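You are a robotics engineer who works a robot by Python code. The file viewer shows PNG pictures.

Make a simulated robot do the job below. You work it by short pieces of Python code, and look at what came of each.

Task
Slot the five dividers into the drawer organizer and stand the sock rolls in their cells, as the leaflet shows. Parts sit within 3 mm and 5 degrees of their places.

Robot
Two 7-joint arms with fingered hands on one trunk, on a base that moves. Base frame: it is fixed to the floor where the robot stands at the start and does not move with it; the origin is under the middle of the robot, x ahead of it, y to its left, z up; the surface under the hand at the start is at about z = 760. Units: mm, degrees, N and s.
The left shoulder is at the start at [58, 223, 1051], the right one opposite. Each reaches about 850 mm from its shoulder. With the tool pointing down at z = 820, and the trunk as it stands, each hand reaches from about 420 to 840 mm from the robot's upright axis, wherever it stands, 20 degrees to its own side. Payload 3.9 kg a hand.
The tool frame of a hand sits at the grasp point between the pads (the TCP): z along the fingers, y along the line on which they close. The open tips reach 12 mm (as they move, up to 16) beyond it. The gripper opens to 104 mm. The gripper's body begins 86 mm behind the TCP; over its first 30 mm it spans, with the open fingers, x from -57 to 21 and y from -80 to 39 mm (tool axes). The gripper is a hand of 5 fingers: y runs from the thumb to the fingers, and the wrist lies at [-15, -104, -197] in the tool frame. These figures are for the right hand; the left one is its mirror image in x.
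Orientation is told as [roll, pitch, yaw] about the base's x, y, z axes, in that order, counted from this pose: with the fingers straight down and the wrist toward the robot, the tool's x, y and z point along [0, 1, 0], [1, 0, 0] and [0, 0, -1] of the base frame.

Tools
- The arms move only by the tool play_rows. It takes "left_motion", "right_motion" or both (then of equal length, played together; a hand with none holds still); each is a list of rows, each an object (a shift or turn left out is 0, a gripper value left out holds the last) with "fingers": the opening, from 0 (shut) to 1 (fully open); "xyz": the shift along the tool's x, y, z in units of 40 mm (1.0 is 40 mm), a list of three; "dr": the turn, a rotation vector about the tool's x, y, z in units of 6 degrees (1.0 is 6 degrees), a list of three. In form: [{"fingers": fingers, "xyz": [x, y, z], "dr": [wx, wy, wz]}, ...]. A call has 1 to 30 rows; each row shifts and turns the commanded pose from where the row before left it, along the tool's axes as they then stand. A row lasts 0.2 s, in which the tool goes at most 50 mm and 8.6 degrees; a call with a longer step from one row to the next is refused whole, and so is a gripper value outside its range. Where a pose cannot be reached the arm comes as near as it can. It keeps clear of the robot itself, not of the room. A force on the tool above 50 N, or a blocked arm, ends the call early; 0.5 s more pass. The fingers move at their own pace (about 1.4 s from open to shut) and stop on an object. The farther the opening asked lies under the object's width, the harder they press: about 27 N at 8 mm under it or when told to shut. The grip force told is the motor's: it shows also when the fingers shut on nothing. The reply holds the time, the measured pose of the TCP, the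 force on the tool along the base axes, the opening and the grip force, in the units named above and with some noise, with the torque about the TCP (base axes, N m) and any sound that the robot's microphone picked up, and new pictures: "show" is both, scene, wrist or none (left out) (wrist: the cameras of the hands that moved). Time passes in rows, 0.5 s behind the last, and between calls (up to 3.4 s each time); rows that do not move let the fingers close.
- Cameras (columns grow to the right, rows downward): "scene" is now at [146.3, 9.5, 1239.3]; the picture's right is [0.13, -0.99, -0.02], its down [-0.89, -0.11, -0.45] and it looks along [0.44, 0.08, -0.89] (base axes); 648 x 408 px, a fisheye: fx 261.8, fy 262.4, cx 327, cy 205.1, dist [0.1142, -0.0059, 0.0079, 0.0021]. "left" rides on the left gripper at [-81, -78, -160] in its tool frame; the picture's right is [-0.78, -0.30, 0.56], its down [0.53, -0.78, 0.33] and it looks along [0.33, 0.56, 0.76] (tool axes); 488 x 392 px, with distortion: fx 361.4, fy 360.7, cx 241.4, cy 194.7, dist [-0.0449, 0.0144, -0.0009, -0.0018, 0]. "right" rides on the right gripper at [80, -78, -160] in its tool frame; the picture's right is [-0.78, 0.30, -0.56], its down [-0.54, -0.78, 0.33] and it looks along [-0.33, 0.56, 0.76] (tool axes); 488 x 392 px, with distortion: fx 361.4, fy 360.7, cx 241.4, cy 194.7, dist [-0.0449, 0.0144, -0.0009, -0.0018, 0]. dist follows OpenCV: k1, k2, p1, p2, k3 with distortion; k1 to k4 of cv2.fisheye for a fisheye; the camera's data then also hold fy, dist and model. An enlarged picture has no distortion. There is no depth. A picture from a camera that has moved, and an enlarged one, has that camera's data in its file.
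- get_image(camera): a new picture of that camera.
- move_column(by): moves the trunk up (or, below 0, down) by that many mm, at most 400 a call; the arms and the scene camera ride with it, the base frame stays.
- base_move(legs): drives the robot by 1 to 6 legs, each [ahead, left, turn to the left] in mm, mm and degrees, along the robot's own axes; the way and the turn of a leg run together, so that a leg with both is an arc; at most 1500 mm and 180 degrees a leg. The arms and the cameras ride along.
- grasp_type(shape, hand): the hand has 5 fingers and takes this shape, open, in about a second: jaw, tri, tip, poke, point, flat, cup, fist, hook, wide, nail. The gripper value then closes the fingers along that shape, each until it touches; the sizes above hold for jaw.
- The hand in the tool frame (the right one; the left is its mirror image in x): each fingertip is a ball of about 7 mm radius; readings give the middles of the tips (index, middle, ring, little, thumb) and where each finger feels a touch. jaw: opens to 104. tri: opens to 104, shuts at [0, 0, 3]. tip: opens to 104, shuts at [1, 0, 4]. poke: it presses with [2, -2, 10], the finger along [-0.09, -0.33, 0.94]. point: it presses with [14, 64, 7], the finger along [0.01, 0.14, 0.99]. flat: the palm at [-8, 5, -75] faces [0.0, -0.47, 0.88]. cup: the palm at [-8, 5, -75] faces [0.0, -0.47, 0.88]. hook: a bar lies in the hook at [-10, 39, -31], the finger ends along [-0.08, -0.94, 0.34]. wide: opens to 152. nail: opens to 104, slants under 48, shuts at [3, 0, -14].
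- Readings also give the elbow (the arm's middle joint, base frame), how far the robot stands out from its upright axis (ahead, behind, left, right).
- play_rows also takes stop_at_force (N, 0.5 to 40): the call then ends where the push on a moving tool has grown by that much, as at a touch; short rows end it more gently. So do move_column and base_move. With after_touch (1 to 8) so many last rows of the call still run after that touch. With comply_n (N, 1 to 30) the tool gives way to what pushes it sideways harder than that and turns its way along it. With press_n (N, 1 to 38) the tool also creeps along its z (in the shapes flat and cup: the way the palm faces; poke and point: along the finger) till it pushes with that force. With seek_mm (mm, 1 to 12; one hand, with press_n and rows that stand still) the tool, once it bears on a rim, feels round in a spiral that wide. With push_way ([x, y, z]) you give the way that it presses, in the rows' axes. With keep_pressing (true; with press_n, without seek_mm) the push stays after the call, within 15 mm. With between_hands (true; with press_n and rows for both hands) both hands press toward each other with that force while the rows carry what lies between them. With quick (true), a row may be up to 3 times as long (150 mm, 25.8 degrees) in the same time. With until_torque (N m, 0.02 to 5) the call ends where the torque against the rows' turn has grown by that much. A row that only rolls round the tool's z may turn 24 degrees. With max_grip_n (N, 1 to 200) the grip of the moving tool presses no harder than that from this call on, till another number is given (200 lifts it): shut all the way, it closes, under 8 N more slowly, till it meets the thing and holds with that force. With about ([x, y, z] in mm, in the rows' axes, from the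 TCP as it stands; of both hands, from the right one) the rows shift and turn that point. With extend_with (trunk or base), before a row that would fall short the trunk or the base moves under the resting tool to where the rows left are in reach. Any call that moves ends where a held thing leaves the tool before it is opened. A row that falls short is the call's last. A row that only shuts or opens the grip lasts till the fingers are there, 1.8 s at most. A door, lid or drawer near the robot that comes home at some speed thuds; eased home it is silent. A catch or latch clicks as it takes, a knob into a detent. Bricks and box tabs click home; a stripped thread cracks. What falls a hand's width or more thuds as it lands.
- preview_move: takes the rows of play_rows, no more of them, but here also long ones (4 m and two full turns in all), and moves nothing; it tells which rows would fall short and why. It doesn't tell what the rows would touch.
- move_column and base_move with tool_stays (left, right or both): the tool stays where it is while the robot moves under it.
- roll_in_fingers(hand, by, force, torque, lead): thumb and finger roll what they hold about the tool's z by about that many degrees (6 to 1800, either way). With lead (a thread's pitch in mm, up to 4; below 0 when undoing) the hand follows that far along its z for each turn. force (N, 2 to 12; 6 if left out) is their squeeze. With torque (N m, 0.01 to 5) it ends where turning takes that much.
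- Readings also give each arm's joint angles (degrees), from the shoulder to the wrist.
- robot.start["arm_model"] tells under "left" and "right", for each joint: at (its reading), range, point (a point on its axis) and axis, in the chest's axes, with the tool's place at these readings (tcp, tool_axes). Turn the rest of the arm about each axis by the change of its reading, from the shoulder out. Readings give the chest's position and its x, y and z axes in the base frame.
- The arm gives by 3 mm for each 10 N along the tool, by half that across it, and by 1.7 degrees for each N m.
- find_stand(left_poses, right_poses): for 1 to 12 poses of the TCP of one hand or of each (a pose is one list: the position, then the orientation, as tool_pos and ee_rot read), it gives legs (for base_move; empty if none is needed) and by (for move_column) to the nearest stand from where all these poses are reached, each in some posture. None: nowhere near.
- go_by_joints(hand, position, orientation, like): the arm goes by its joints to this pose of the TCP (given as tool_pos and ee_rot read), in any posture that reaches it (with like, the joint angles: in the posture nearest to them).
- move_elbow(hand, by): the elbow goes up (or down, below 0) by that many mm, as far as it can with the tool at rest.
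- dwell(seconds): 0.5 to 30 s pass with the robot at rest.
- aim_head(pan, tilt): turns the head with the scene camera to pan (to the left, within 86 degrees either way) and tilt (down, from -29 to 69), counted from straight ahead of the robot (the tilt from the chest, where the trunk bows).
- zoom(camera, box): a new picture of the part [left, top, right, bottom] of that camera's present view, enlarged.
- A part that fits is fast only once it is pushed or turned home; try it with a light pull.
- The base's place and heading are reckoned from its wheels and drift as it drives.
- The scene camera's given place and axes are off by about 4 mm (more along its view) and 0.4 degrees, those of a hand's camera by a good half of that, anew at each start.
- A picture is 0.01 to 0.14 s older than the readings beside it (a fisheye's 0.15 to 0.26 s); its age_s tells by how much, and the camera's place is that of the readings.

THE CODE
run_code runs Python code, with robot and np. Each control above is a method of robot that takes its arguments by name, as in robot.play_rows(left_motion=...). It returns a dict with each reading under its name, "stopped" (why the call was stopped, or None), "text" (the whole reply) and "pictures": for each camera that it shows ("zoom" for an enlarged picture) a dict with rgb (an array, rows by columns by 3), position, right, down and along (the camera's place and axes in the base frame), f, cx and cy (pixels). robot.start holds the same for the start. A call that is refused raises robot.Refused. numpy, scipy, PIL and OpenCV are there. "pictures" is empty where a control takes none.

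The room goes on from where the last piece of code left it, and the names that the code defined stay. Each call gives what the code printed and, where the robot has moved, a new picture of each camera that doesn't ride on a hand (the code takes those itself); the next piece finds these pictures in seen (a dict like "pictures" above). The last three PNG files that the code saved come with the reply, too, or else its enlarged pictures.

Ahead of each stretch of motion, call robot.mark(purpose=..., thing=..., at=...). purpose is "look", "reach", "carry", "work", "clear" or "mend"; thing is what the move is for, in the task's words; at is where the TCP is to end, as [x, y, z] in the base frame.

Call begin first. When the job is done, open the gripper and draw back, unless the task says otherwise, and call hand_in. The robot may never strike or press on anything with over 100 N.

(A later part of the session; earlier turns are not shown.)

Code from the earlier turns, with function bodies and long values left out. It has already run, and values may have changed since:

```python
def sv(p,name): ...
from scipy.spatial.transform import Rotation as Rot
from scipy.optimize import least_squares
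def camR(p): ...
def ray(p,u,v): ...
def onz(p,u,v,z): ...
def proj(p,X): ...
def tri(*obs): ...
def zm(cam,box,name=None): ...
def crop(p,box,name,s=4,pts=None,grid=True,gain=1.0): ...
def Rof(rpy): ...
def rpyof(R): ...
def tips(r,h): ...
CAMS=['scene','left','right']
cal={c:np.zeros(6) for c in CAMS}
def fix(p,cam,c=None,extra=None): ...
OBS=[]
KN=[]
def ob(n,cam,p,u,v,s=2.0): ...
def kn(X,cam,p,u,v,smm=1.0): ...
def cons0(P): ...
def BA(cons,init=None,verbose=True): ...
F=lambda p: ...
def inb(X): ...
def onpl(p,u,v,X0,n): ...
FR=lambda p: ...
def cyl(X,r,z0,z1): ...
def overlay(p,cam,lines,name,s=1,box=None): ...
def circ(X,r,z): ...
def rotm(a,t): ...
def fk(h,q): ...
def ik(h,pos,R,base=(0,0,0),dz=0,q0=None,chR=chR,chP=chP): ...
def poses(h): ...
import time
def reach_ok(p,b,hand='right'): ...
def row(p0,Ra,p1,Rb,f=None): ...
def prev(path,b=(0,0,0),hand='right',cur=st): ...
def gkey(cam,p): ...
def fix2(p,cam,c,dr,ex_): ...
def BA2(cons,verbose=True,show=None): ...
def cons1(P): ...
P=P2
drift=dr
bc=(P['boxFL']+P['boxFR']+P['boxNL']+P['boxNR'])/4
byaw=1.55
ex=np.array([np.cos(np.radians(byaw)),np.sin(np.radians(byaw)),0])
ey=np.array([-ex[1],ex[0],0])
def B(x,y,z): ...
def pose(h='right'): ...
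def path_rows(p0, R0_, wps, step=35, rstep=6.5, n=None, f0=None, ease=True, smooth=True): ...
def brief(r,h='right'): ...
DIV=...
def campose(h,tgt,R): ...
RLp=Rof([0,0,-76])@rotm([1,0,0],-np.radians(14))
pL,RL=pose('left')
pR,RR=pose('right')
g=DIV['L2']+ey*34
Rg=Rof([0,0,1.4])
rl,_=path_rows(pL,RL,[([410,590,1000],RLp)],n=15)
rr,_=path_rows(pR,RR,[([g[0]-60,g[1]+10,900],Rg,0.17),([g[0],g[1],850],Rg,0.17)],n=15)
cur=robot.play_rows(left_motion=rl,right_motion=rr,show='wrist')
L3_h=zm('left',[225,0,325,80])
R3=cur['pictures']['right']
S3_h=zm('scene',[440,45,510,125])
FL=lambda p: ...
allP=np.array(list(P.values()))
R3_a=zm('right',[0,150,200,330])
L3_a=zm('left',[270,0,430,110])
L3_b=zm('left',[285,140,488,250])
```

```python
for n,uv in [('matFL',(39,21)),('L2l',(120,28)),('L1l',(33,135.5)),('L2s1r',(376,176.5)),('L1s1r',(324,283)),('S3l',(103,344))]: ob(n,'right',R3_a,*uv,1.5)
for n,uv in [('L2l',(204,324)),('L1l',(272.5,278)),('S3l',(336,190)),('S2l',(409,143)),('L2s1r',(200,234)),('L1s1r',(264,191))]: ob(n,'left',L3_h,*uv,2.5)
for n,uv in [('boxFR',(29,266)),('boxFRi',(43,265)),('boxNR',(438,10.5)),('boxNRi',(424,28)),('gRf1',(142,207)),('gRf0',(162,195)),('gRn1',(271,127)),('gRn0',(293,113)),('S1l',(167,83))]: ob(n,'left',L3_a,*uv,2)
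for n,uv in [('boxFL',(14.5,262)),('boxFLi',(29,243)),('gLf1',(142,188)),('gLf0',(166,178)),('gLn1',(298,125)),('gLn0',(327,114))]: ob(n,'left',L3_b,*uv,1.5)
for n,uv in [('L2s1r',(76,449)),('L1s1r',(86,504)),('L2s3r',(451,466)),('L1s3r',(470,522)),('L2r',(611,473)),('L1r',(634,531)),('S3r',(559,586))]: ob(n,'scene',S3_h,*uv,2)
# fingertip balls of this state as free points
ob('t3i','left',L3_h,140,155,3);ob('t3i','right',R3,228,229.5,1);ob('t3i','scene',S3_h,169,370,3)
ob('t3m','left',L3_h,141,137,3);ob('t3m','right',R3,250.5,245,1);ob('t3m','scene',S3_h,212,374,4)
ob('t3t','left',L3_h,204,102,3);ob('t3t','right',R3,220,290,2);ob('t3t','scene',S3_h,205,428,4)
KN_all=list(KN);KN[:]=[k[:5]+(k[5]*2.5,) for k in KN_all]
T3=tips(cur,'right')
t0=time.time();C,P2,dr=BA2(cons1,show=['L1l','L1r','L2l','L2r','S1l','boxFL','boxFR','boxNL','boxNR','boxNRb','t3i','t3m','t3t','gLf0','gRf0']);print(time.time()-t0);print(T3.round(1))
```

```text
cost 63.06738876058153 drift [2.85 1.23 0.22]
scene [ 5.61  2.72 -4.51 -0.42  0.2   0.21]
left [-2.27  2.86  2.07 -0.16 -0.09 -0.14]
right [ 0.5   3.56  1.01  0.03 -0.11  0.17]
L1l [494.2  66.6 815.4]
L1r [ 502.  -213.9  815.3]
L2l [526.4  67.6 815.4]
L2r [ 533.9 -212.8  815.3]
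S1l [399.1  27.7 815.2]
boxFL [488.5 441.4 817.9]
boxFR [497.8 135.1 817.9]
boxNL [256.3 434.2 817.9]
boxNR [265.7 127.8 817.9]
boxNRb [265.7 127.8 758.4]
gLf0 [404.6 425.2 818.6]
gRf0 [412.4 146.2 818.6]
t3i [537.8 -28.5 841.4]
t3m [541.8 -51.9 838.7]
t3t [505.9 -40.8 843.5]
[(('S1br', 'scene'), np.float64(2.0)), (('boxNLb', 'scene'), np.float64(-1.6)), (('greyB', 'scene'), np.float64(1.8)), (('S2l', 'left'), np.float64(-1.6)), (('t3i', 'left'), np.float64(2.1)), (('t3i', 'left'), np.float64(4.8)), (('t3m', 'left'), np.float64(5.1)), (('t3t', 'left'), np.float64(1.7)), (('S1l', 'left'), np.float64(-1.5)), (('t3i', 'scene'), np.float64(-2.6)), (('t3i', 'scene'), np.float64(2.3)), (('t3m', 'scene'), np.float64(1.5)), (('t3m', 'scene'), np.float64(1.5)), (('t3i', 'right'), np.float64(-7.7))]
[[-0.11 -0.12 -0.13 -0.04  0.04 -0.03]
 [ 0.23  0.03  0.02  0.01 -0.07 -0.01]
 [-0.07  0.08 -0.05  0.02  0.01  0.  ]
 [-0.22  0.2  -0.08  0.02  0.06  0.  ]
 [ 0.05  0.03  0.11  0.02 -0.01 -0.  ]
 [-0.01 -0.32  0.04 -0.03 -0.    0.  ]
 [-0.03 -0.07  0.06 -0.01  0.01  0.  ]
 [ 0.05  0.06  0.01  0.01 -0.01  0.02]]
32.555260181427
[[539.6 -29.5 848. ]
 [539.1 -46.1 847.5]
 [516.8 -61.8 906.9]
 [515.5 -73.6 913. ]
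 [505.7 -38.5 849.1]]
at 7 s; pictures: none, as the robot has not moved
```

```python
def orth(R):
    U,_,Vt=np.linalg.svd(R);return U@Vt
SHOT={}
def BA3(cons,show=None,esig=(.5,.1),obs=None,kns=None,verbose=True):
    obs=OBS if obs is None else obs;kns=KN if kns is None else kns
    names=sorted({o[0] for o in obs});groups=[]
    def gidx(cam,p):
        for j,g in enumerate(groups):
            if g[0]==cam and np.linalg.norm(g[1]-p['position'])<0.05: return j
        groups.append((cam,np.array(p['position'],float),orth(camR(p)),p.get('_e',1)));return len(groups)-1
    def nrm(p,u,v):
        o,d=ray(p,u,v);c=np.linalg.solve(camR(p).T,d);return c[:2]/c[2]
    G=np.array([gidx(o[1],o[2]) for o in list(obs)+list(kns)]);N=np.array([nrm(o[2],o[3],o[4]) for o in list(obs)+list(kns)])
    I=np.array([names.index(o[0]) for o in obs]);KX=np.array([k[0] for k in kns]).reshape(-1,3)
    S=np.array([o[5]/o[2]['f'] for o in obs]+[k[5]/((k[0]-k[2]['position'])@k[2]['along']) for k in kns])
    gc=np.array([CAMS.index(g[0]) for g in groups]);gp=np.array([g[1] for g in groups]);gR=np.array([g[2] for g in groups]);g0=np.array([g[3]==0 for g in groups])
    ng=len(groups);k0=21+6*ng;X0=[]
    for n in names:
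        oo=[o for o in obs if o[0]==n]
        X0.append(P[n] if n in P else (tri(*[(fix(o[2],o[1]),o[3],o[4]) for o in oo])[0] if len(oo)>1 else onz(fix(oo[0][2],oo[0][1]),oo[0][3],oo[0][4],820)))
    x0=np.concatenate([np.concatenate([cal[c] for c in CAMS]),drift,np.zeros(6*ng),np.ravel(X0)])
    pri=np.array([4,4,6,.4,.4,.4]+[2.5,2.5,3.5,.25,.25,.25]*2);c0=np.array([380,100,0.])
    def res(x):
        Cc=x[:18].reshape(3,6)[gc];E=x[21:k0].reshape(-1,6);XX=x[k0:].reshape(-1,3)
        pos=gp+np.einsum('gji,gj->gi',gR,Cc[:,:3])+E[:,:3]
        R=np.transpose(Rot.from_rotvec(np.radians(Cc[:,3:])).as_matrix(),(0,2,1))@gR@np.transpose(Rot.from_rotvec(np.radians(E[:,3:])).as_matrix(),(0,2,1))
        Rz=rotm([0,0,1],np.radians(x[20]));pos[g0]=(pos[g0]-c0)@Rz.T+c0+[x[18],x[19],0];R[g0]=R[g0]@Rz.T
        c=np.einsum('nij,nj->ni',R[G],np.vstack([XX[I],KX])-pos[G])
        return np.concatenate([((c[:,:2]/c[:,2:]-N)/S[:,None]).ravel(),x[:18]/pri,x[18:21]/[10,10,1],(E/([esig[0]]*3+[esig[1]]*3)).ravel(),cons(dict(zip(names,XX)))])
    s=least_squares(res,x0,method='lm');s=least_squares(res,s.x,loss='soft_l1',f_scale=1.5,max_nfev=15);x=s.x
    C={c:x[6*i:6*i+6] for i,c in enumerate(CAMS)};P_=dict(zip(names,x[k0:].reshape(-1,3)));E=x[21:k0].reshape(-1,6)
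    for g,e in zip(groups,E): SHOT[(g[0],)+tuple(g[1].round(1))]=e
    if verbose:
        print('cost',round(s.cost,1),'drift',x[18:21].round(2));[print(c,C[c].round(2)) for c in CAMS];[print(n,P_[n].round(1)) for n in names if show is None or n in show]
        rr=res(x);lab=[(o[0],o[1]) for o in obs]+[('tip',k[1]) for k in kns]
        print([(lab[i//2],round(float(rr[i]),1)) for i in range(2*len(lab)) if abs(rr[i])>1.8])
        for g,e in zip(groups,E): print(g[0],g[3],e.round(2))
    return C,P_,x[18:21]
SH=['L1l','L1r','L2l','L2r','S1l','boxFL','boxFR','boxNL','boxNR','boxNRb','t3i','t3m','t3t','gLf0','gRf0']
t0=time.time();C,P2,dr=BA3(cons1,show=SH);print(time.time()-t0);print(T3.round(1))
```

```text
cost 37.7 drift [2.26 1.55 0.26]
scene [ 5.07  2.3  -4.3  -0.39  0.2   0.24]
left [-1.54  2.79  2.1  -0.1  -0.16 -0.07]
right [-0.51  3.53  0.82  0.06 -0.02  0.2 ]
L1l [493.6  67.2 816.1]
L1r [ 501.7 -212.9  816. ]
L2l [525.7  68.1 816.1]
L2r [ 533.6 -211.8  816. ]
S1l [398.7  28.4 815.9]
boxFL [488.  441.4 818.6]
boxFR [497.2 135.5 818.5]
boxNL [256.3 434.3 818.6]
boxNR [265.5 128.4 818.5]
boxNRb [265.6 128.4 759.1]
gLf0 [404.3 425.3 819.3]
gRf0 [412.  146.7 819.2]
t3i [535.6 -29.3 847.7]
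t3m [535.6 -46.  847.3]
t3t [503.6 -38.  847.4]
[(('greyB', 'scene'), 1.9)]
scene 0 [-0.09 -0.1  -0.15 -0.06  0.05 -0.03]
right 0 [ 0.22 -0.03  0.12  0.02 -0.13 -0.01]
left 0 [-0.12  0.13 -0.09  0.05  0.03  0.  ]
right 1 [-0.19  0.29 -0.05  0.04  0.07  0.  ]
scene 1 [ 0.02 -0.05  0.08  0.02  0.01 -0.  ]
right 1 [-0.1  -0.32 -0.13 -0.03  0.02 -0.01]
left 1 [-0.01 -0.08  0.08 -0.04  0.03  0.02]
scene 1 [ 0.03  0.08  0.07  0.03 -0.04  0.02]
1.2692503929138184
[[539.6 -29.5 848. ]
 [539.1 -46.1 847.5]
 [516.8 -61.8 906.9]
 [515.5 -73.6 913. ]
 [505.7 -38.5 849.1]]
at 7 s; pictures: none, as the robot has not moved
```

```python
cal.update(C);P=P2;drift=dr
def upd():
    global bc,byaw,ex,ey
    bc=(P['boxFL']+P['boxFR']+P['boxNL']+P['boxNR'])/4
    v=P['boxFL']-P['boxFR']+P['boxNL']-P['boxNR'];u=P['boxFL']-P['boxNL']+P['boxFR']-P['boxNR']
    byaw=(np.degrees(np.arctan2(-v[0],v[1]))*3+np.degrees(np.arctan2(u[1],u[0]))*2)/5
    ex=np.array([np.cos(np.radians(byaw)),np.sin(np.radians(byaw)),0]);ey=np.array([-ex[1],ex[0],0])
    for n in DIV:
        DIV[n]=(P[n+'l']+P[n+'r'])/2-ex*2.45;d=P[n+'l']-P[n+'r'];print(n,DIV[n].round(1),round(np.degrees(np.arctan2(-d[0],d[1])),2),round(np.linalg.norm(d),1))
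    print(bc.round(1),byaw)
upd()
def go(wps,h='right',step=35,rstep=6.5,n=None,ease=True,extra=None,pre=None,smooth=True,**kw):
    global cur
    p,R=pose(h);rows,PP=path_rows(p,R,wps,step=step,rstep=rstep,n=n,ease=ease,smooth=smooth)
    rows=(pre or [])+rows+(extra or [])
    cur=robot.play_rows(**{h+'_motion':rows},**kw);brief(cur,h);return cur
g=DIV['L2']+ey*34+ex*1.2
Rg=Rof([0,0,1.6])
go([([g[0],g[1],835],Rg,0.135),([g[0],g[1],811],Rg,0.135)],step=12,ease=False,stop_at_force=5,show='wrist')
print(cur['right_fingertips'])
L4=zm('left',[225,0,325,80],'z1.png');R4=zm('right',[150,200,300,320],'z2.png')
```

```text
L2 [527.2 -71.9 816. ] 1.63 280.0
L1 [495.2 -73.  816. ] 1.65 280.2
S3 [463.4 -73.9 816. ] 1.71 208.4
S2 [431.3 -75.  815.9] 1.68 208.5
S1 [399.3 -76.  815.9] 1.65 208.6
[376.8 284.9 818.6] 1.7363692820154064
stopped None | pos [527.4, -38.2, 809.8] rot [-0.1, -0.3, 1.8] F [0.6, -0.4, 0.6] T [-0.02, 0.0, -0.01] w 13.7 g 0.0
["right joints allow a turn about the tool's z of: [90.0, -60.0]"]
[[8.4, 14.7, 4.2], [-9.0, 13.8, 4.3], [-25.4, -6.4, -55.8], [-36.1, -8.1, -61.1], [-0.3, -15.2, 3.2]]
at 9 s; pictures: scene, z1.png, z2.png
```

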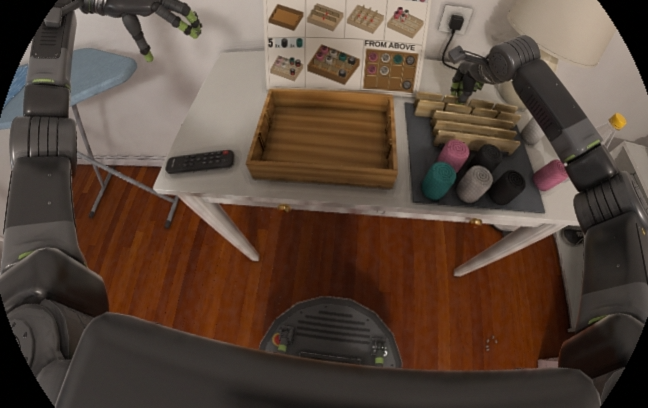

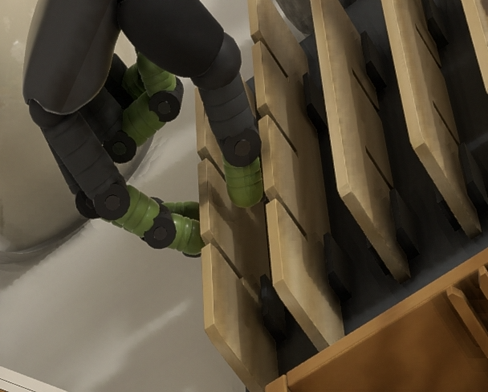

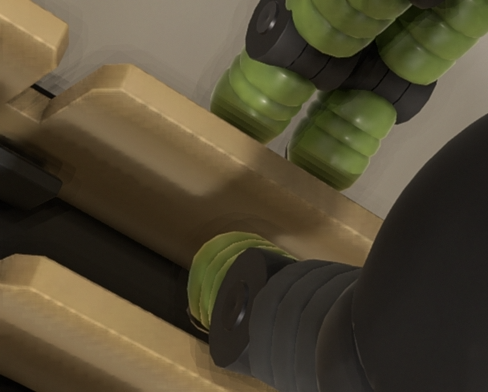

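```python
cur=robot.play_rows(right_motion=[{'fingers':0.0},{'fingers':0.0},{'fingers':0.0}],show='wrist');brief(cur);print(cur['right_fingertips']);print(cur['text'])
L4=zm('left',[225,0,325,80],'z1.png');R4=zm('right',[150,200,300,320],'z2.png')
```

```text
stopped None | pos [527.8, -38.6, 809.8] rot [0.1, -0.3, 1.8] F [2.3, -0.7, 0.0] T [0.01, -0.06, -0.05] w 0.0 g 27.0
["right joints allow a turn about the tool's z of: [90.0, -60.0]"]
[[10.5, 5.8, 3.9], [-9.1, 6.4, 4.0], [-25.1, -7.7, -62.3], [-35.9, -7.4, -68.4], [0.4, -7.5, 3.2]]
t: 11.1
left_tool_pos: [410.5, 592.7, 999.8]
left_ee_rot: [-0.2, -14.1, -75.8]
left_force: [0.6, 0.7, -0.5]
left_mean force: [0.03, 0.0, -0.21]
left_ft_torque: [0.0, 0.02, 0.02]
left_width: 103.8
left_grasp_force: 0.1
left_shape: jaw
left_fingertips: [[-5.7, 57.9, 3.2], [11.2, 59.0, 4.1], [27.9, 60.4, 0.3], [43.1, 56.6, -18.7], [-0.5, -58.9, 1.8]]
left_joint angles: [90.0, 47.3, -35.1, 49.9, 104.0, -106.1, -64.6]
left_elbow: [124.1, 671.9, 1031.4]
right_tool_pos: [527.8, -38.6, 809.8]
right_ee_rot: [0.1, -0.3, 1.8]
right_force: [2.3, -0.7, 0.0]
right_mean force: [0.72, -0.12, -0.05]
right_ft_torque: [0.01, -0.06, -0.05]
right_width: 0.0
right_grasp_force: 27.0
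right_shape: tri
right_fingertips: [[10.5, 5.8, 3.9], [-9.1, 6.4, 4.0], [-25.1, -7.7, -62.3], [-35.9, -7.4, -68.4], [0.4, -7.5, 3.2]]
right_touch: [[9.8, 1.1, 3.7], [-8.7, 1.4, 4.3], -, -, [-0.1, -2.8, 1.8]]
right_joint angles: [79.7, 36.6, -62.7, 71.7, 51.9, -65.8, 30.3]
right_elbow: [147.7, -187.5, 970.1]
right joints allow a turn about the tool's z of: [90.0, -60.0]
trunk travel left (down, up): [-175.0, 216.0]
robot x, y, heading: [-170.2, 219.9, -0.2]
stands out: [743.0, 422.0, 580.0, 481.0]
chest position: [-146.4, 218.2, 1057.5]
chest axes: [[0.9859, -0.0044, -0.1676], [0.0044, 1.0, -0.0006], [0.1676, -0.0001, 0.9859]]
head pan, tilt: [7.8, 53.8]
at 11 s; pictures: scene, z1.png, z2.png
```

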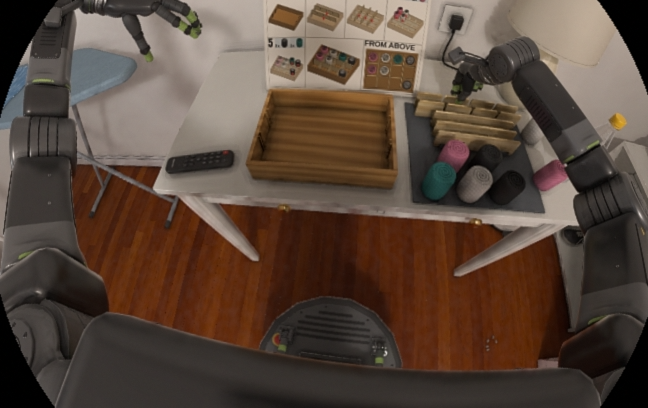

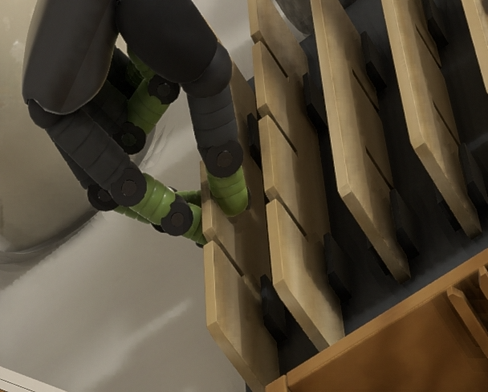

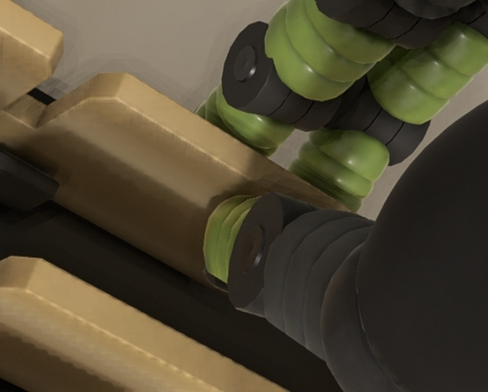

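```python
p,R=pose()
Rb=Rof([0,0,byaw])
t=B(37.3,34,870)
robot.mark(purpose='carry',thing='first long divider into the far guides',at=[float(t[0]),float(t[1]),813])
go([(p+[0,0,30],R),(p+[-4,2,72],R),(p+[-70,90,88],Rb),(t+[0,-50,18],Rb),(t,Rb)],step=36,show='wrist')
print(cur['right_fingertips'],cur.get('right_touch'),cur['right_joint angles'],cur['right_elbow'])
sv(cur['pictures']['right'],'z1.png');L5=robot.get_image(camera='left')['pictures']['left'];sv(L5,'z2.png')
```

```text
stopped None | pos [415.1, 324.1, 870.7] rot [-0.2, 0.2, 1.7] F [-1.0, 0.0, -0.4] T [-0.03, 0.0, -0.01] w 0.0 g 26.9
["right joints allow a turn about the tool's z of: [50.0, -110.0]"]
[[7.0, 4.5, 4.9], [-8.8, 0.6, 1.8], [-25.1, -4.0, -66.7], [-37.0, -6.0, -69.7], [0.3, -1.1, -0.3]] None [90.6, -1.8, -74.1, 76.1, 42.0, -90.8, 68.6] [213.4, 19.1, 1006.8]
at 15 s; pictures: scene, z1.png, z2.png
```

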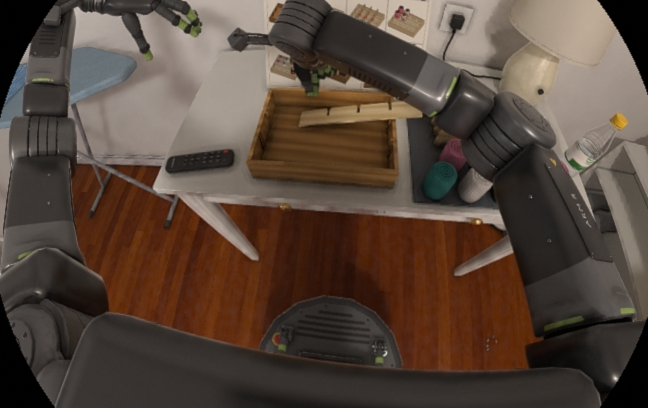

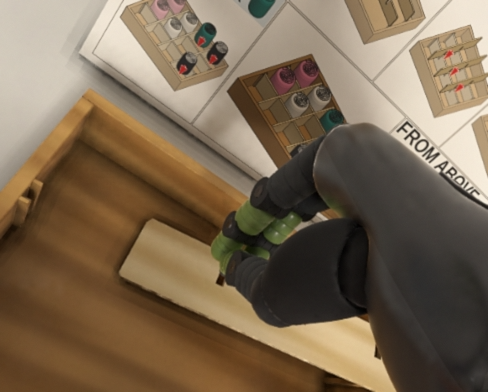

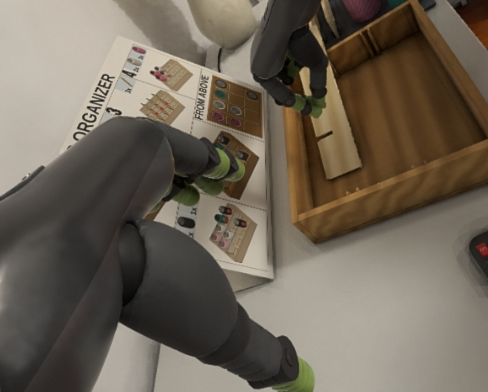

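```python
print(cur['text'])
S5=zm('scene',[285,80,445,150],'z1.png');L5a=zm('left',[270,0,420,120],'z2.png');L5b=zm('left',[280,100,400,200],'z3.png')
```

```text
t: 14.8
left_tool_pos: [410.3, 593.2, 999.9]
left_ee_rot: [-0.2, -14.1, -75.8]
left_force: [0.5, -0.6, 0.3]
left_ft_torque: [-0.01, 0.0, 0.0]
left_width: 103.8
left_grasp_force: 0.0
left_shape: jaw
left_fingertips: [[-5.7, 57.9, 3.2], [11.2, 59.0, 4.1], [27.9, 60.4, 0.3], [43.1, 56.6, -18.7], [-0.5, -58.9, 1.8]]
left_joint angles: [90.3, 47.2, -35.1, 50.2, 103.9, -106.1, -64.2]
left_elbow: [122.3, 672.9, 1028.3]
right_tool_pos: [415.1, 324.1, 870.7]
right_ee_rot: [-0.2, 0.2, 1.7]
right_force: [-1.0, 0.0, -0.4]
right_ft_torque: [-0.03, 0.0, -0.01]
right_width: 0.0
right_grasp_force: 26.9
right_shape: tri
right_fingertips: [[7.0, 4.5, 4.9], [-8.8, 0.6, 1.8], [-25.1, -4.0, -66.7], [-37.0, -6.0, -69.7], [0.3, -1.1, -0.3]]
right_joint angles: [90.6, -1.8, -74.1, 76.1, 42.0, -90.8, 68.6]
right_elbow: [213.4, 19.1, 1006.8]
right joints allow a turn about the tool's z of: [50.0, -110.0]
trunk travel left (down, up): [-175.0, 216.0]
robot x, y, heading: [-170.2, 219.9, -0.3]
stands out: [637.0, 423.0, 580.0, 277.0]
chest position: [-145.8, 219.6, 1056.4]
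chest axes: [[0.9856, -0.0047, -0.1689], [0.0044, 1.0, -0.0024], [0.1689, 0.0016, 0.9856]]
head pan, tilt: [7.8, 53.8]
at 15 s; pictures: z1.png, z2.png, z3.png
```

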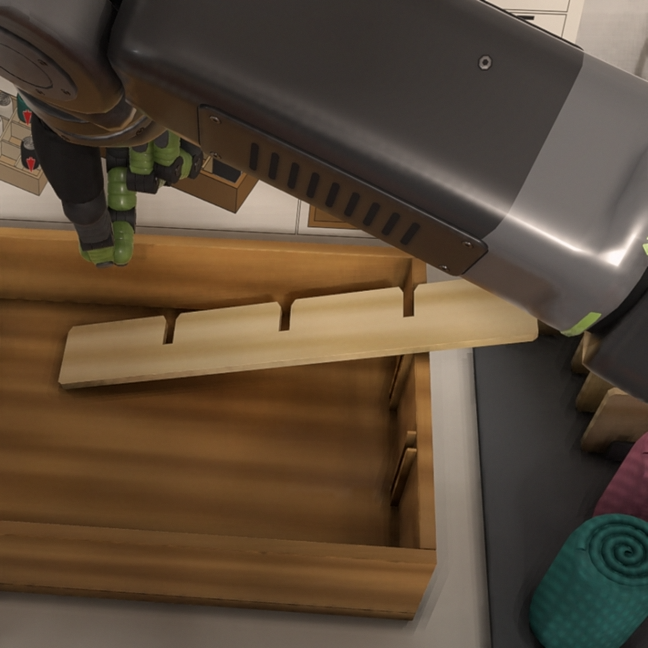

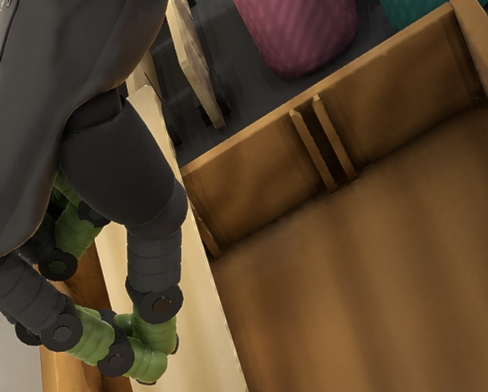

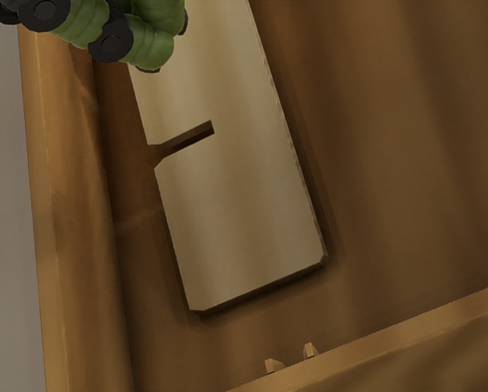

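```python
R5=cur['pictures']['right'];R5a=zm('right',[0,70,260,330]);allP=np.array([v for k,v in P.items() if not k.startswith(('t3','L2'))])
crop(R5a,[0,0,488,392],'z1.png',s=2,pts=proj(FR(R5a),allP))
crop(S5,[0,200,648,648],'z2.png',s=2,pts=proj(F(S5),allP))
crop(L5b,[0,0,488,392],'z3.png',s=2,pts=proj(FL(L5b),allP))
```

```text
at 15 s; pictures: z1.png, z2.png, z3.png
```

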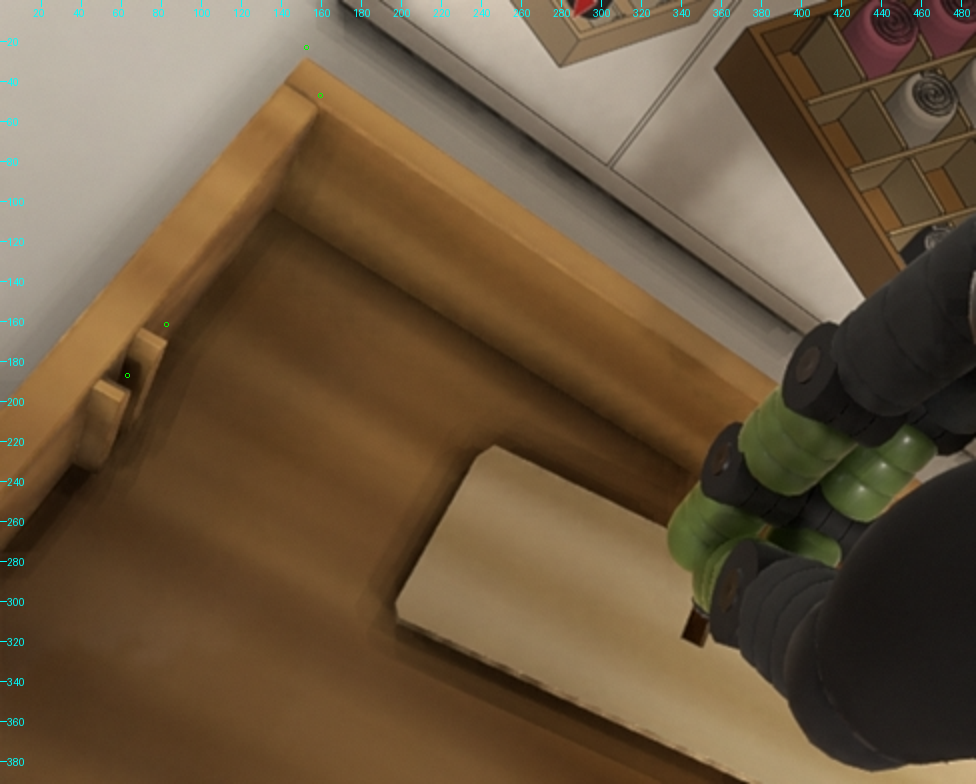

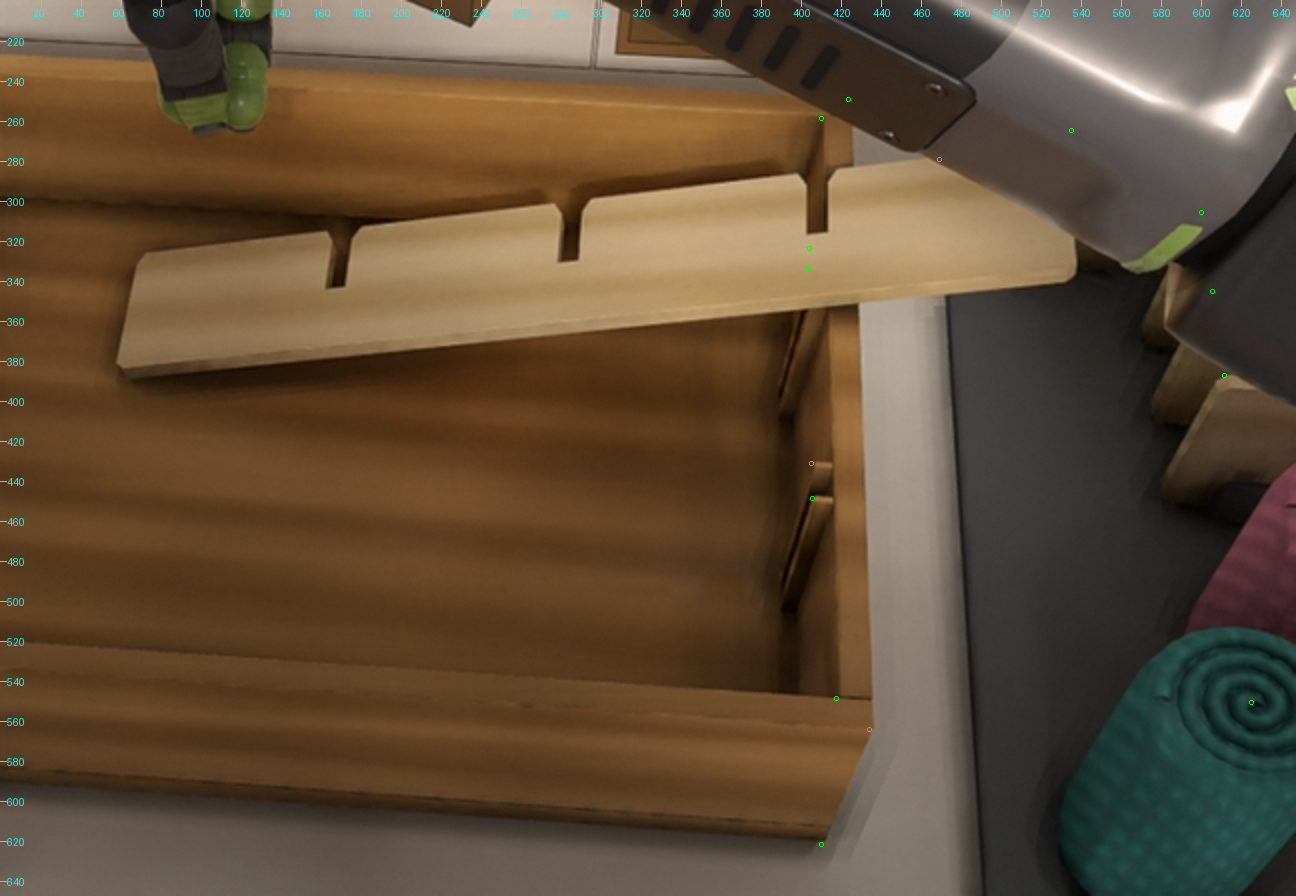

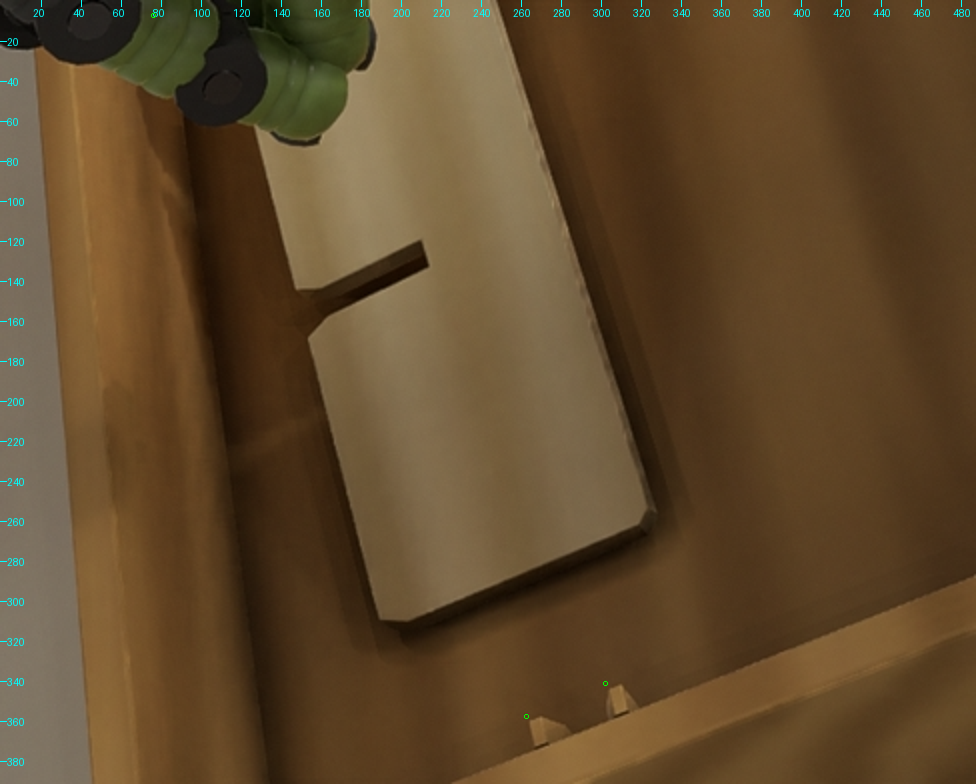

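```python
for n,uv in [('boxFL',(152.5,28.5)),('boxFLi',(159,53)),('gLf1',(82.5,170)),('gLf0',(64,196))]: ob(n,'right',R5a,*uv,1.5)
for n,uv in [('boxNR',(436,564)),('boxNRi',(419,547)),('boxNRb',(411,620)),('gRn1',(407,430)),('gRn0',(407,447)),('teal',(628,550)),('boxFRi',(412,258))]: ob(n,'scene',S5,*uv,1.5)
for n,uv in [('gLf1',(264,359)),('gLf0',(304,343))]: ob(n,'left',L5b,*uv,2)
for n,a,b,c in [('fa',(246,222),(72,325.5),(189,309)),('fb',(197,300),(57.5,381),(320,261)),('fn1',(340,317),(162.5,343),(214,132))]:
    ob(n,'right',R5a,*a,1.5);ob(n,'scene',S5,*b,1.5);ob(n,'left',L5b,*c,2)
C,P2,dr=BA3(cons1,show=SH+['fa','fb','fn1'])
```

```text
cost 43.2 drift [1.81 1.71 0.28]
scene [ 5.39  1.74 -3.24 -0.43  0.22  0.17]
left [-0.92  1.61  2.86 -0.18 -0.22 -0.13]
right [-0.44  2.64  1.52  0.07  0.01  0.16]
L1l [494.1  67.  815.8]
L1r [ 502.7 -213.   815.8]
L2l [526.1  68.  815.9]
L2r [ 534.6 -211.8  815.8]
S1l [399.3  28.2 815.7]
boxFL [487.8 440.6 818.4]
boxFR [497.5 135.4 818.3]
boxNL [256.5 433.3 818.4]
boxNR [266.1 128.  818.3]
boxNRb [266.2 127.9 759. ]
fa [455.1 354.3 774.1]
fb [407.7 355.8 773.3]
fn1 [431.  291.1 789.2]
gLf0 [403.9 424.2 819.1]
gRf0 [412.3 146.4 819.1]
t3i [536.3 -29.4 847.4]
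t3m [536.3 -46.1 847. ]
t3t [504.2 -38.1 847.1]
[(('greyB', 'scene'), 1.9)]
scene 0 [-0.   -0.09 -0.04 -0.06  0.01 -0.05]
right 0 [ 0.2  -0.12  0.07  0.   -0.13 -0.02]
left 0 [-0.2   0.21 -0.07  0.07  0.05  0.01]
right 1 [-0.32  0.15 -0.13  0.01  0.12  0.01]
scene 1 [ 0.05 -0.12  0.05  0.    0.   -0.01]
right 1 [-0.46 -0.43 -0.24 -0.04  0.07 -0.01]
left 1 [-0.07 -0.1   0.   -0.02  0.04  0.02]
scene 1 [ 0.03  0.06  0.09  0.03 -0.05  0.01]
right 1 [ 0.52  0.33  0.23  0.05 -0.09  0.  ]
scene 1 [-0.1   0.08 -0.09  0.02  0.06  0.03]
left 1 [-0.02 -0.1   0.07 -0.04 -0.   -0.  ]
at 15 s; pictures: none, as the robot has not moved
```

```python
cal.update(C);P=P2;drift=dr;upd()
sl=np.radians(13.6);nrm_=np.array([0,np.sin(sl),np.cos(sl)]);X0=(P['fa']+P['fb'])/2
pp={n:onpl(F(S5),*uv,X0,nrm_) for n,uv in [('a',(72,325.5)),('b',(57.5,381)),('bb',(62,384)),('n1',(162.5,343)),('n2',(278.5,330)),('n2r',(288.5,329)),('n3',(403,316)),('rn',(532,337)),('t2',(276,301)),('t3',(398,286))]}
for k,v in pp.items(): print(k,v.round(1))
uL=pp['n1']-pp['n3'];print(np.linalg.norm(uL));uL/=np.linalg.norm(uL);uW=np.cross(uL,nrm_);uW/=np.linalg.norm(uW);print(uL,uW)
print([( (v-pp['n2'])@uW).round(1) for v in pp.values()])
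pc=(pp['n2']+pp['n2r'])/2-nrm_*2.45;print('centre',pc,'far wall x there',B(107,pc[1]-bc[1],0))
```

```text
L2 [527.9 -71.9 815.8] 1.73 279.9
L1 [496.  -73.  815.8] 1.74 280.1
S3 [464.1 -74.  815.7] 1.8 208.3
S2 [432.  -75.1 815.7] 1.77 208.4
S1 [400.  -76.1 815.7] 1.73 208.5
[377.  284.3 818.3] 1.8138028911109665
a [456.6 354.  774. ]
b [408.6 355.3 773.7]
bb [405.7 351.8 774.5]
n1 [432.2 290.7 789.3]
n2 [432.9 219.5 806.5]
n2r [432.8 213.6 807.9]
n3 [433.6 148.2 823.8]
rn [407.2  80.4 840.2]
t2 [457.8 222.8 805.7]
t3 [458.7 151.5 823. ]
146.55596441118047
[-0.0094849   0.97191728 -0.23513154] [ 0.99995502  0.00921896 -0.0022303 ]
[np.float64(25.1), np.float64(-22.9), np.float64(-25.9), np.float64(0.0), np.float64(0.0), np.float64(-0.1), np.float64(0.0), np.float64(-27.0), np.float64(24.9), np.float64(25.2)]
centre [432.84183302 215.98008671 804.84296305] far wall x there [486.07404458 219.40104248   0.        ]
at 15 s; pictures: none, as the robot has not moved
```

```python
Rpk=np.stack([uL,uW,-nrm_],1);Rpk=orth(Rpk);print(np.linalg.det(Rpk),rpyof(Rpk))
gp=pc-uL*25+nrm_*2-uW*1.0;print(gp)
def prev2(pathR,pathL):
    kw={}
    for h,path in (('right',pathR),('left',pathL)):
        p,R=pose(h);rows=[]
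        for w in path:
            if w is None: rows.append({'xyz':[0,0,0],'dr':[0,0,0]});continue
            rows.append(row(p,R,w[0],w[1]));p,R=np.array(w[0],float),w[1]
        kw[h+'_motion']=rows
    return robot.preview_move(**kw)['text']
for H,pit in [([400,230,990],90),([400,230,990],100),([420,240,970],95),([380,230,970],95)]:
    H=np.array(H,float);Rh=Rof([0,-pit,0]);Rl=Rof([0,-(pit-90),0]);HL=H+[0,50,0]-Rl[:,2]*10
    pr=[(gp+nrm_*45,Rpk),(gp,Rpk),(gp+[0,0,40],Rpk),(gp+[-10,10,100],Rof([0,-20,0])),(H,Rh),None,None,(H-Rh[:,2]*50,Rh),([300,20,960],Rof([0,-30,0])),None]
    plf=[None]*5+[(HL-Rl[:,2]*50,Rl),(HL,Rl),None,None,(B(36.5,25,813),Rof([0,0,byaw]))]
    print(H,pit,prev2(pr,plf).split('\n')[0])
    q,e,m,pts=ik('right',H,Rh,(-170,220,0),q0=cur['right_joint angles']);print(q.round(),e.round(1),pts[[3,5]].round().tolist())
    q,e,m,pts=ik('left',HL-Rl[:,2]*50,Rl,(-170,220,0));print(q.round(),e.round(1),pts[[3,5]].round().tolist())
```

```text
0.9999999999999997 [-13.59941095   0.12778692   0.52821616]
[432.07900062 192.14322    812.66740375]
[400. 230. 990.] 90 right hand would fall short: row 9, 10 (row 9: joint 4 at its end (1 is at the shoulder); short by 93.0 mm and 26.0 degrees; the last pose is in reach with the trunk moved by 50.0 mm; with extend_with the robot looks for a place from which the rows are in reach)
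[ 66.  18. -83. 105. -69. -83.  90.] 0.0 [[153.0, -84.0, 875.0], [203.0, 215.0, 886.0]]
[120.  24. -83.  89.  75. -90.  64.] 0.0 [[174.0, 559.0, 1162.0], [296.0, 295.0, 1247.0]]
[400. 230. 990.] 100 right hand would fall short: row 9, 10 (row 9: joint 4 at its end (1 is at the shoulder); short by 85.0 mm and 27.0 degrees; the last pose is in reach with the trunk moved by 50.0 mm; with extend_with the robot looks for a place from which the rows are in reach)
[ 64.  17. -84.  97. -82. -83.  98.] 0.0 [[149.0, -78.0, 866.0], [224.0, 215.0, 853.0]]
[121.  28. -84. 101.  66. -88.  73.] 0.0 [[166.0, 578.0, 1160.0], [252.0, 295.0, 1225.0]]
[420. 240. 970.] 95 right hand would fall short: row 9, 10 (row 9: joint 4 at its end (1 is at the shoulder); short by 81.0 mm and 22.0 degrees; the last pose is in reach with the trunk moved by 50.0 mm; with extend_with the robot looks for a place from which the rows are in reach)
[ 61.  14. -79.  94. -80. -78.  98.] 0.0 [[141.0, -64.0, 850.0], [233.0, 225.0, 849.0]]
[115.  27. -80.  94.  66. -89.  65.] 0.0 [[178.0, 572.0, 1133.0], [294.0, 305.0, 1217.0]]
[380. 230. 970.] 95 right hand would fall short: row 9, 10 (row 9: joint 4 at its end (1 is at the shoulder); short by 94.0 mm and 28.0 degrees; the last pose is in reach with the trunk moved by 50.0 mm; with extend_with the robot looks for a place from which the rows are in reach)
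[ 67.  18. -91. 103. -75. -89.  95.] 0.0 [[155.0, -84.0, 878.0], [193.0, 215.0, 849.0]]
[115.  27. -78. 102.  67. -94.  71.] 0.0 [[176.0, 576.0, 1133.0], [254.0, 295.0, 1217.0]]
at 15 s; pictures: scene
```

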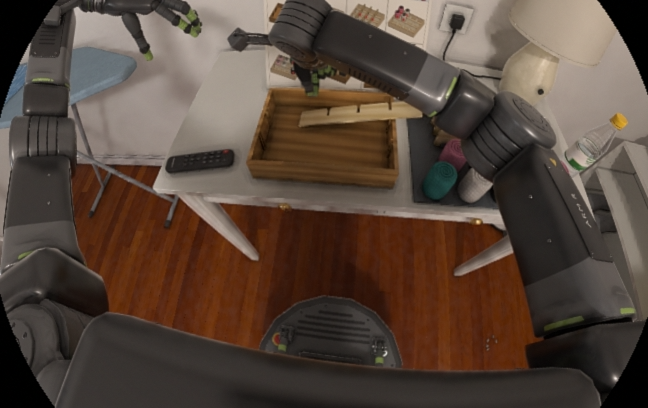

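```python
robot.mark(purpose='mend',thing='dropped long divider: pick it up across its width',at=[float(x) for x in gp])
go([(gp+nrm_*42+[0,25,0],Rpk,0.6),(gp+nrm_*24,Rpk,0.6)],step=24)
go([(gp,Rpk,0.6)],step=8,ease=False,stop_at_force=5,show='wrist')
print(cur['right_fingertips'],cur.get('right_touch'))
R6=zm('right',[120,130,330,370],'z1.png');L6=zm('left',[270,40,380,130],'z2.png')
```

```text
stopped None | pos [430.6, 196.1, 835.3] rot [-13.4, -0.2, 0.6] F [-0.1, -0.5, 1.2] T [-0.01, -0.01, 0.0] w 60.7 g 0.0
["right joints allow a turn about the tool's z of: [80.0, -120.0]"]
stopped None | pos [431.5, 193.5, 814.0] rot [-13.5, 0.5, 0.6] F [-0.5, 0.4, 1.7] T [-0.04, -0.03, -0.02] w 61.0 g 0.1
["right joints allow a turn about the tool's z of: [80.0, -120.0]"]
[[8.5, 38.1, 3.9], [-7.9, 37.7, 4.2], [-24.7, -7.6, -54.8], [-36.0, -7.8, -61.9], [0.0, -38.9, 3.0]] [None, [-6.3, 56.8, -4.0], None, None, None]
at 18 s; pictures: scene, z1.png, z2.png
```

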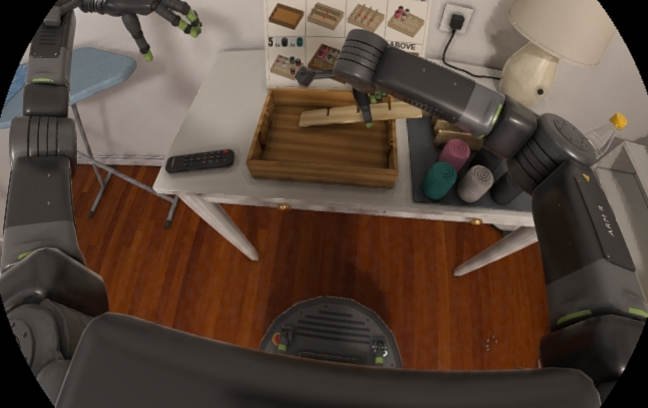

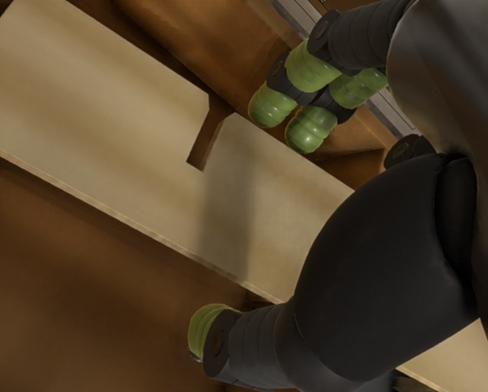

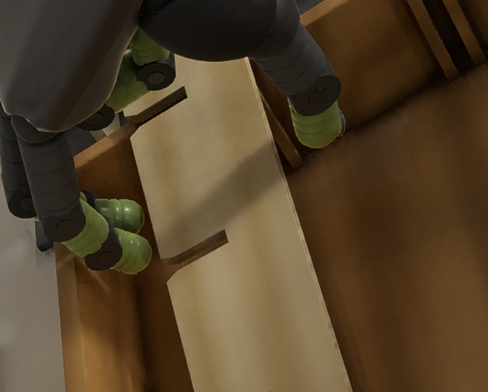

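```python
cur=robot.play_rows(right_motion=[{'fingers':0.5,'xyz':[0,0,0.0]},{'fingers':0.3,'xyz':[0,0,0.04]},{'fingers':0.3},{'fingers':0.3},{'fingers':0.3}],max_grip_n=10,show='wrist');brief(cur)
print(cur['right_fingertips'],cur.get('right_touch'))
R6=zm('right',[120,130,330,370],'z1.png');L6=zm('left',[270,40,380,130],'z2.png')
```

```text
stopped None | pos [431.1, 191.6, 812.8] rot [-13.4, 0.5, 0.6] F [0.8, -0.1, 2.7] T [0.03, 0.0, 0.0] w 45.6 g 10.1
["right joints allow a turn about the tool's z of: [80.0, -120.0]"]
[[8.0, 31.4, 4.4], [-8.9, 30.9, 4.8], [-24.7, -6.9, -62.9], [-35.8, -7.1, -69.3], [0.1, -29.1, 3.8]] [[9.0, 25.6, 2.8], [-8.8, 26.2, 2.4], None, None, [0.2, -24.0, 2.8]]
at 20 s; pictures: scene, z1.png, z2.png
```

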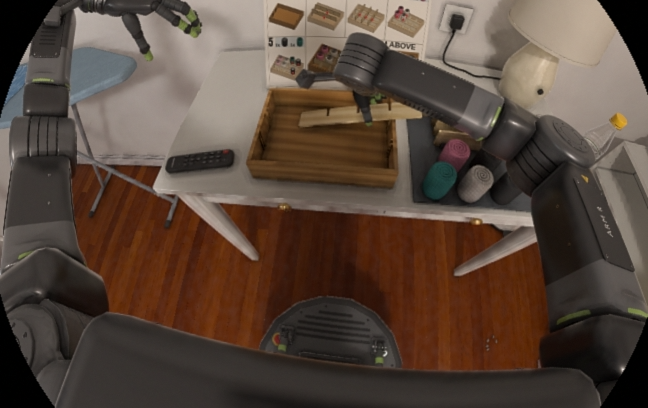

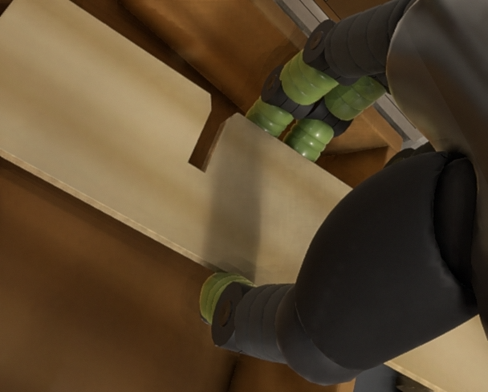

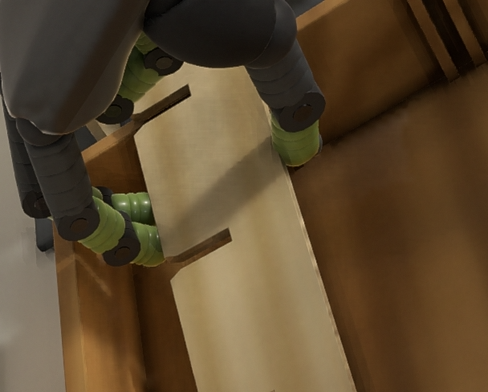

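```python
p,R=pose()
robot.mark(purpose='mend',thing='dropped long divider: lift it and turn it upright',at=[400,230,985])
go([(p+[0,0,30],R)],step=10,show='wrist')
print(cur['right_fingertips'],cur.get('right_touch'))
R7=zm('right',[120,130,330,370],'z1.png');L7=zm('left',[250,20,400,190],'z2.png')
```

```text
stopped None | pos [431.4, 192.4, 841.8] rot [-13.4, 0.5, 0.6] F [-0.4, -0.5, 0.2] T [0.02, 0.01, -0.01] w 45.4 g 10.2
["right joints allow a turn about the tool's z of: [80.0, -120.0]"]
[[8.0, 31.4, 4.4], [-8.9, 30.9, 4.8], [-24.3, -3.5, -65.0], [-36.9, -5.2, -71.0], [0.1, -29.1, 3.8]] [[8.8, 25.5, 3.6], [-9.3, 26.0, 2.5], None, None, [0.3, -25.0, 2.9]]
at 21 s; pictures: scene, z1.png, z2.png
```

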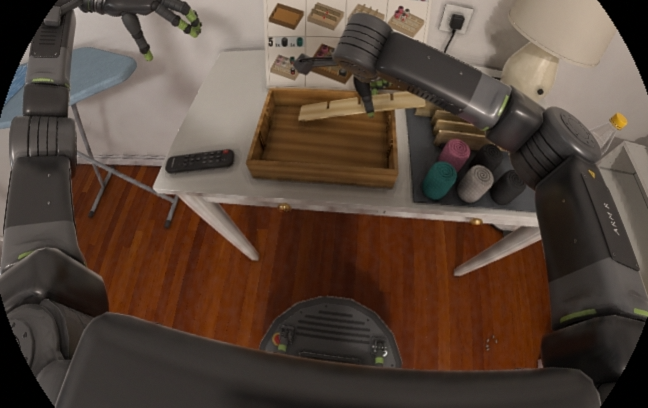

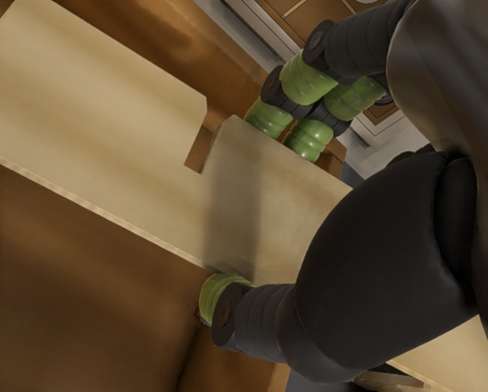

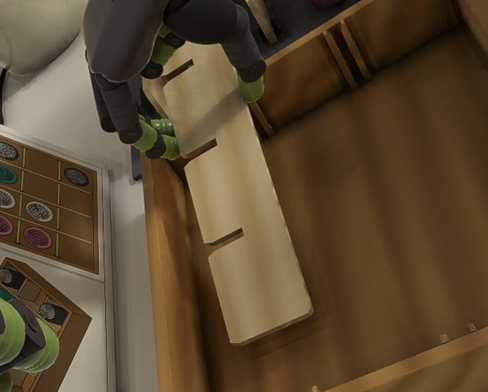

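```python
S7=zm('scene',[290,80,435,130],'z1.png');R7w=cur['pictures']['right'];sv(R7w,'z2.png')
crop(S7,[0,200,648,450],'z1.png',s=2)
crop(L7,[120,40,350,360],'z3.png',s=3)
```

```text
at 21 s; pictures: z2.png, z1.png, z3.png
```

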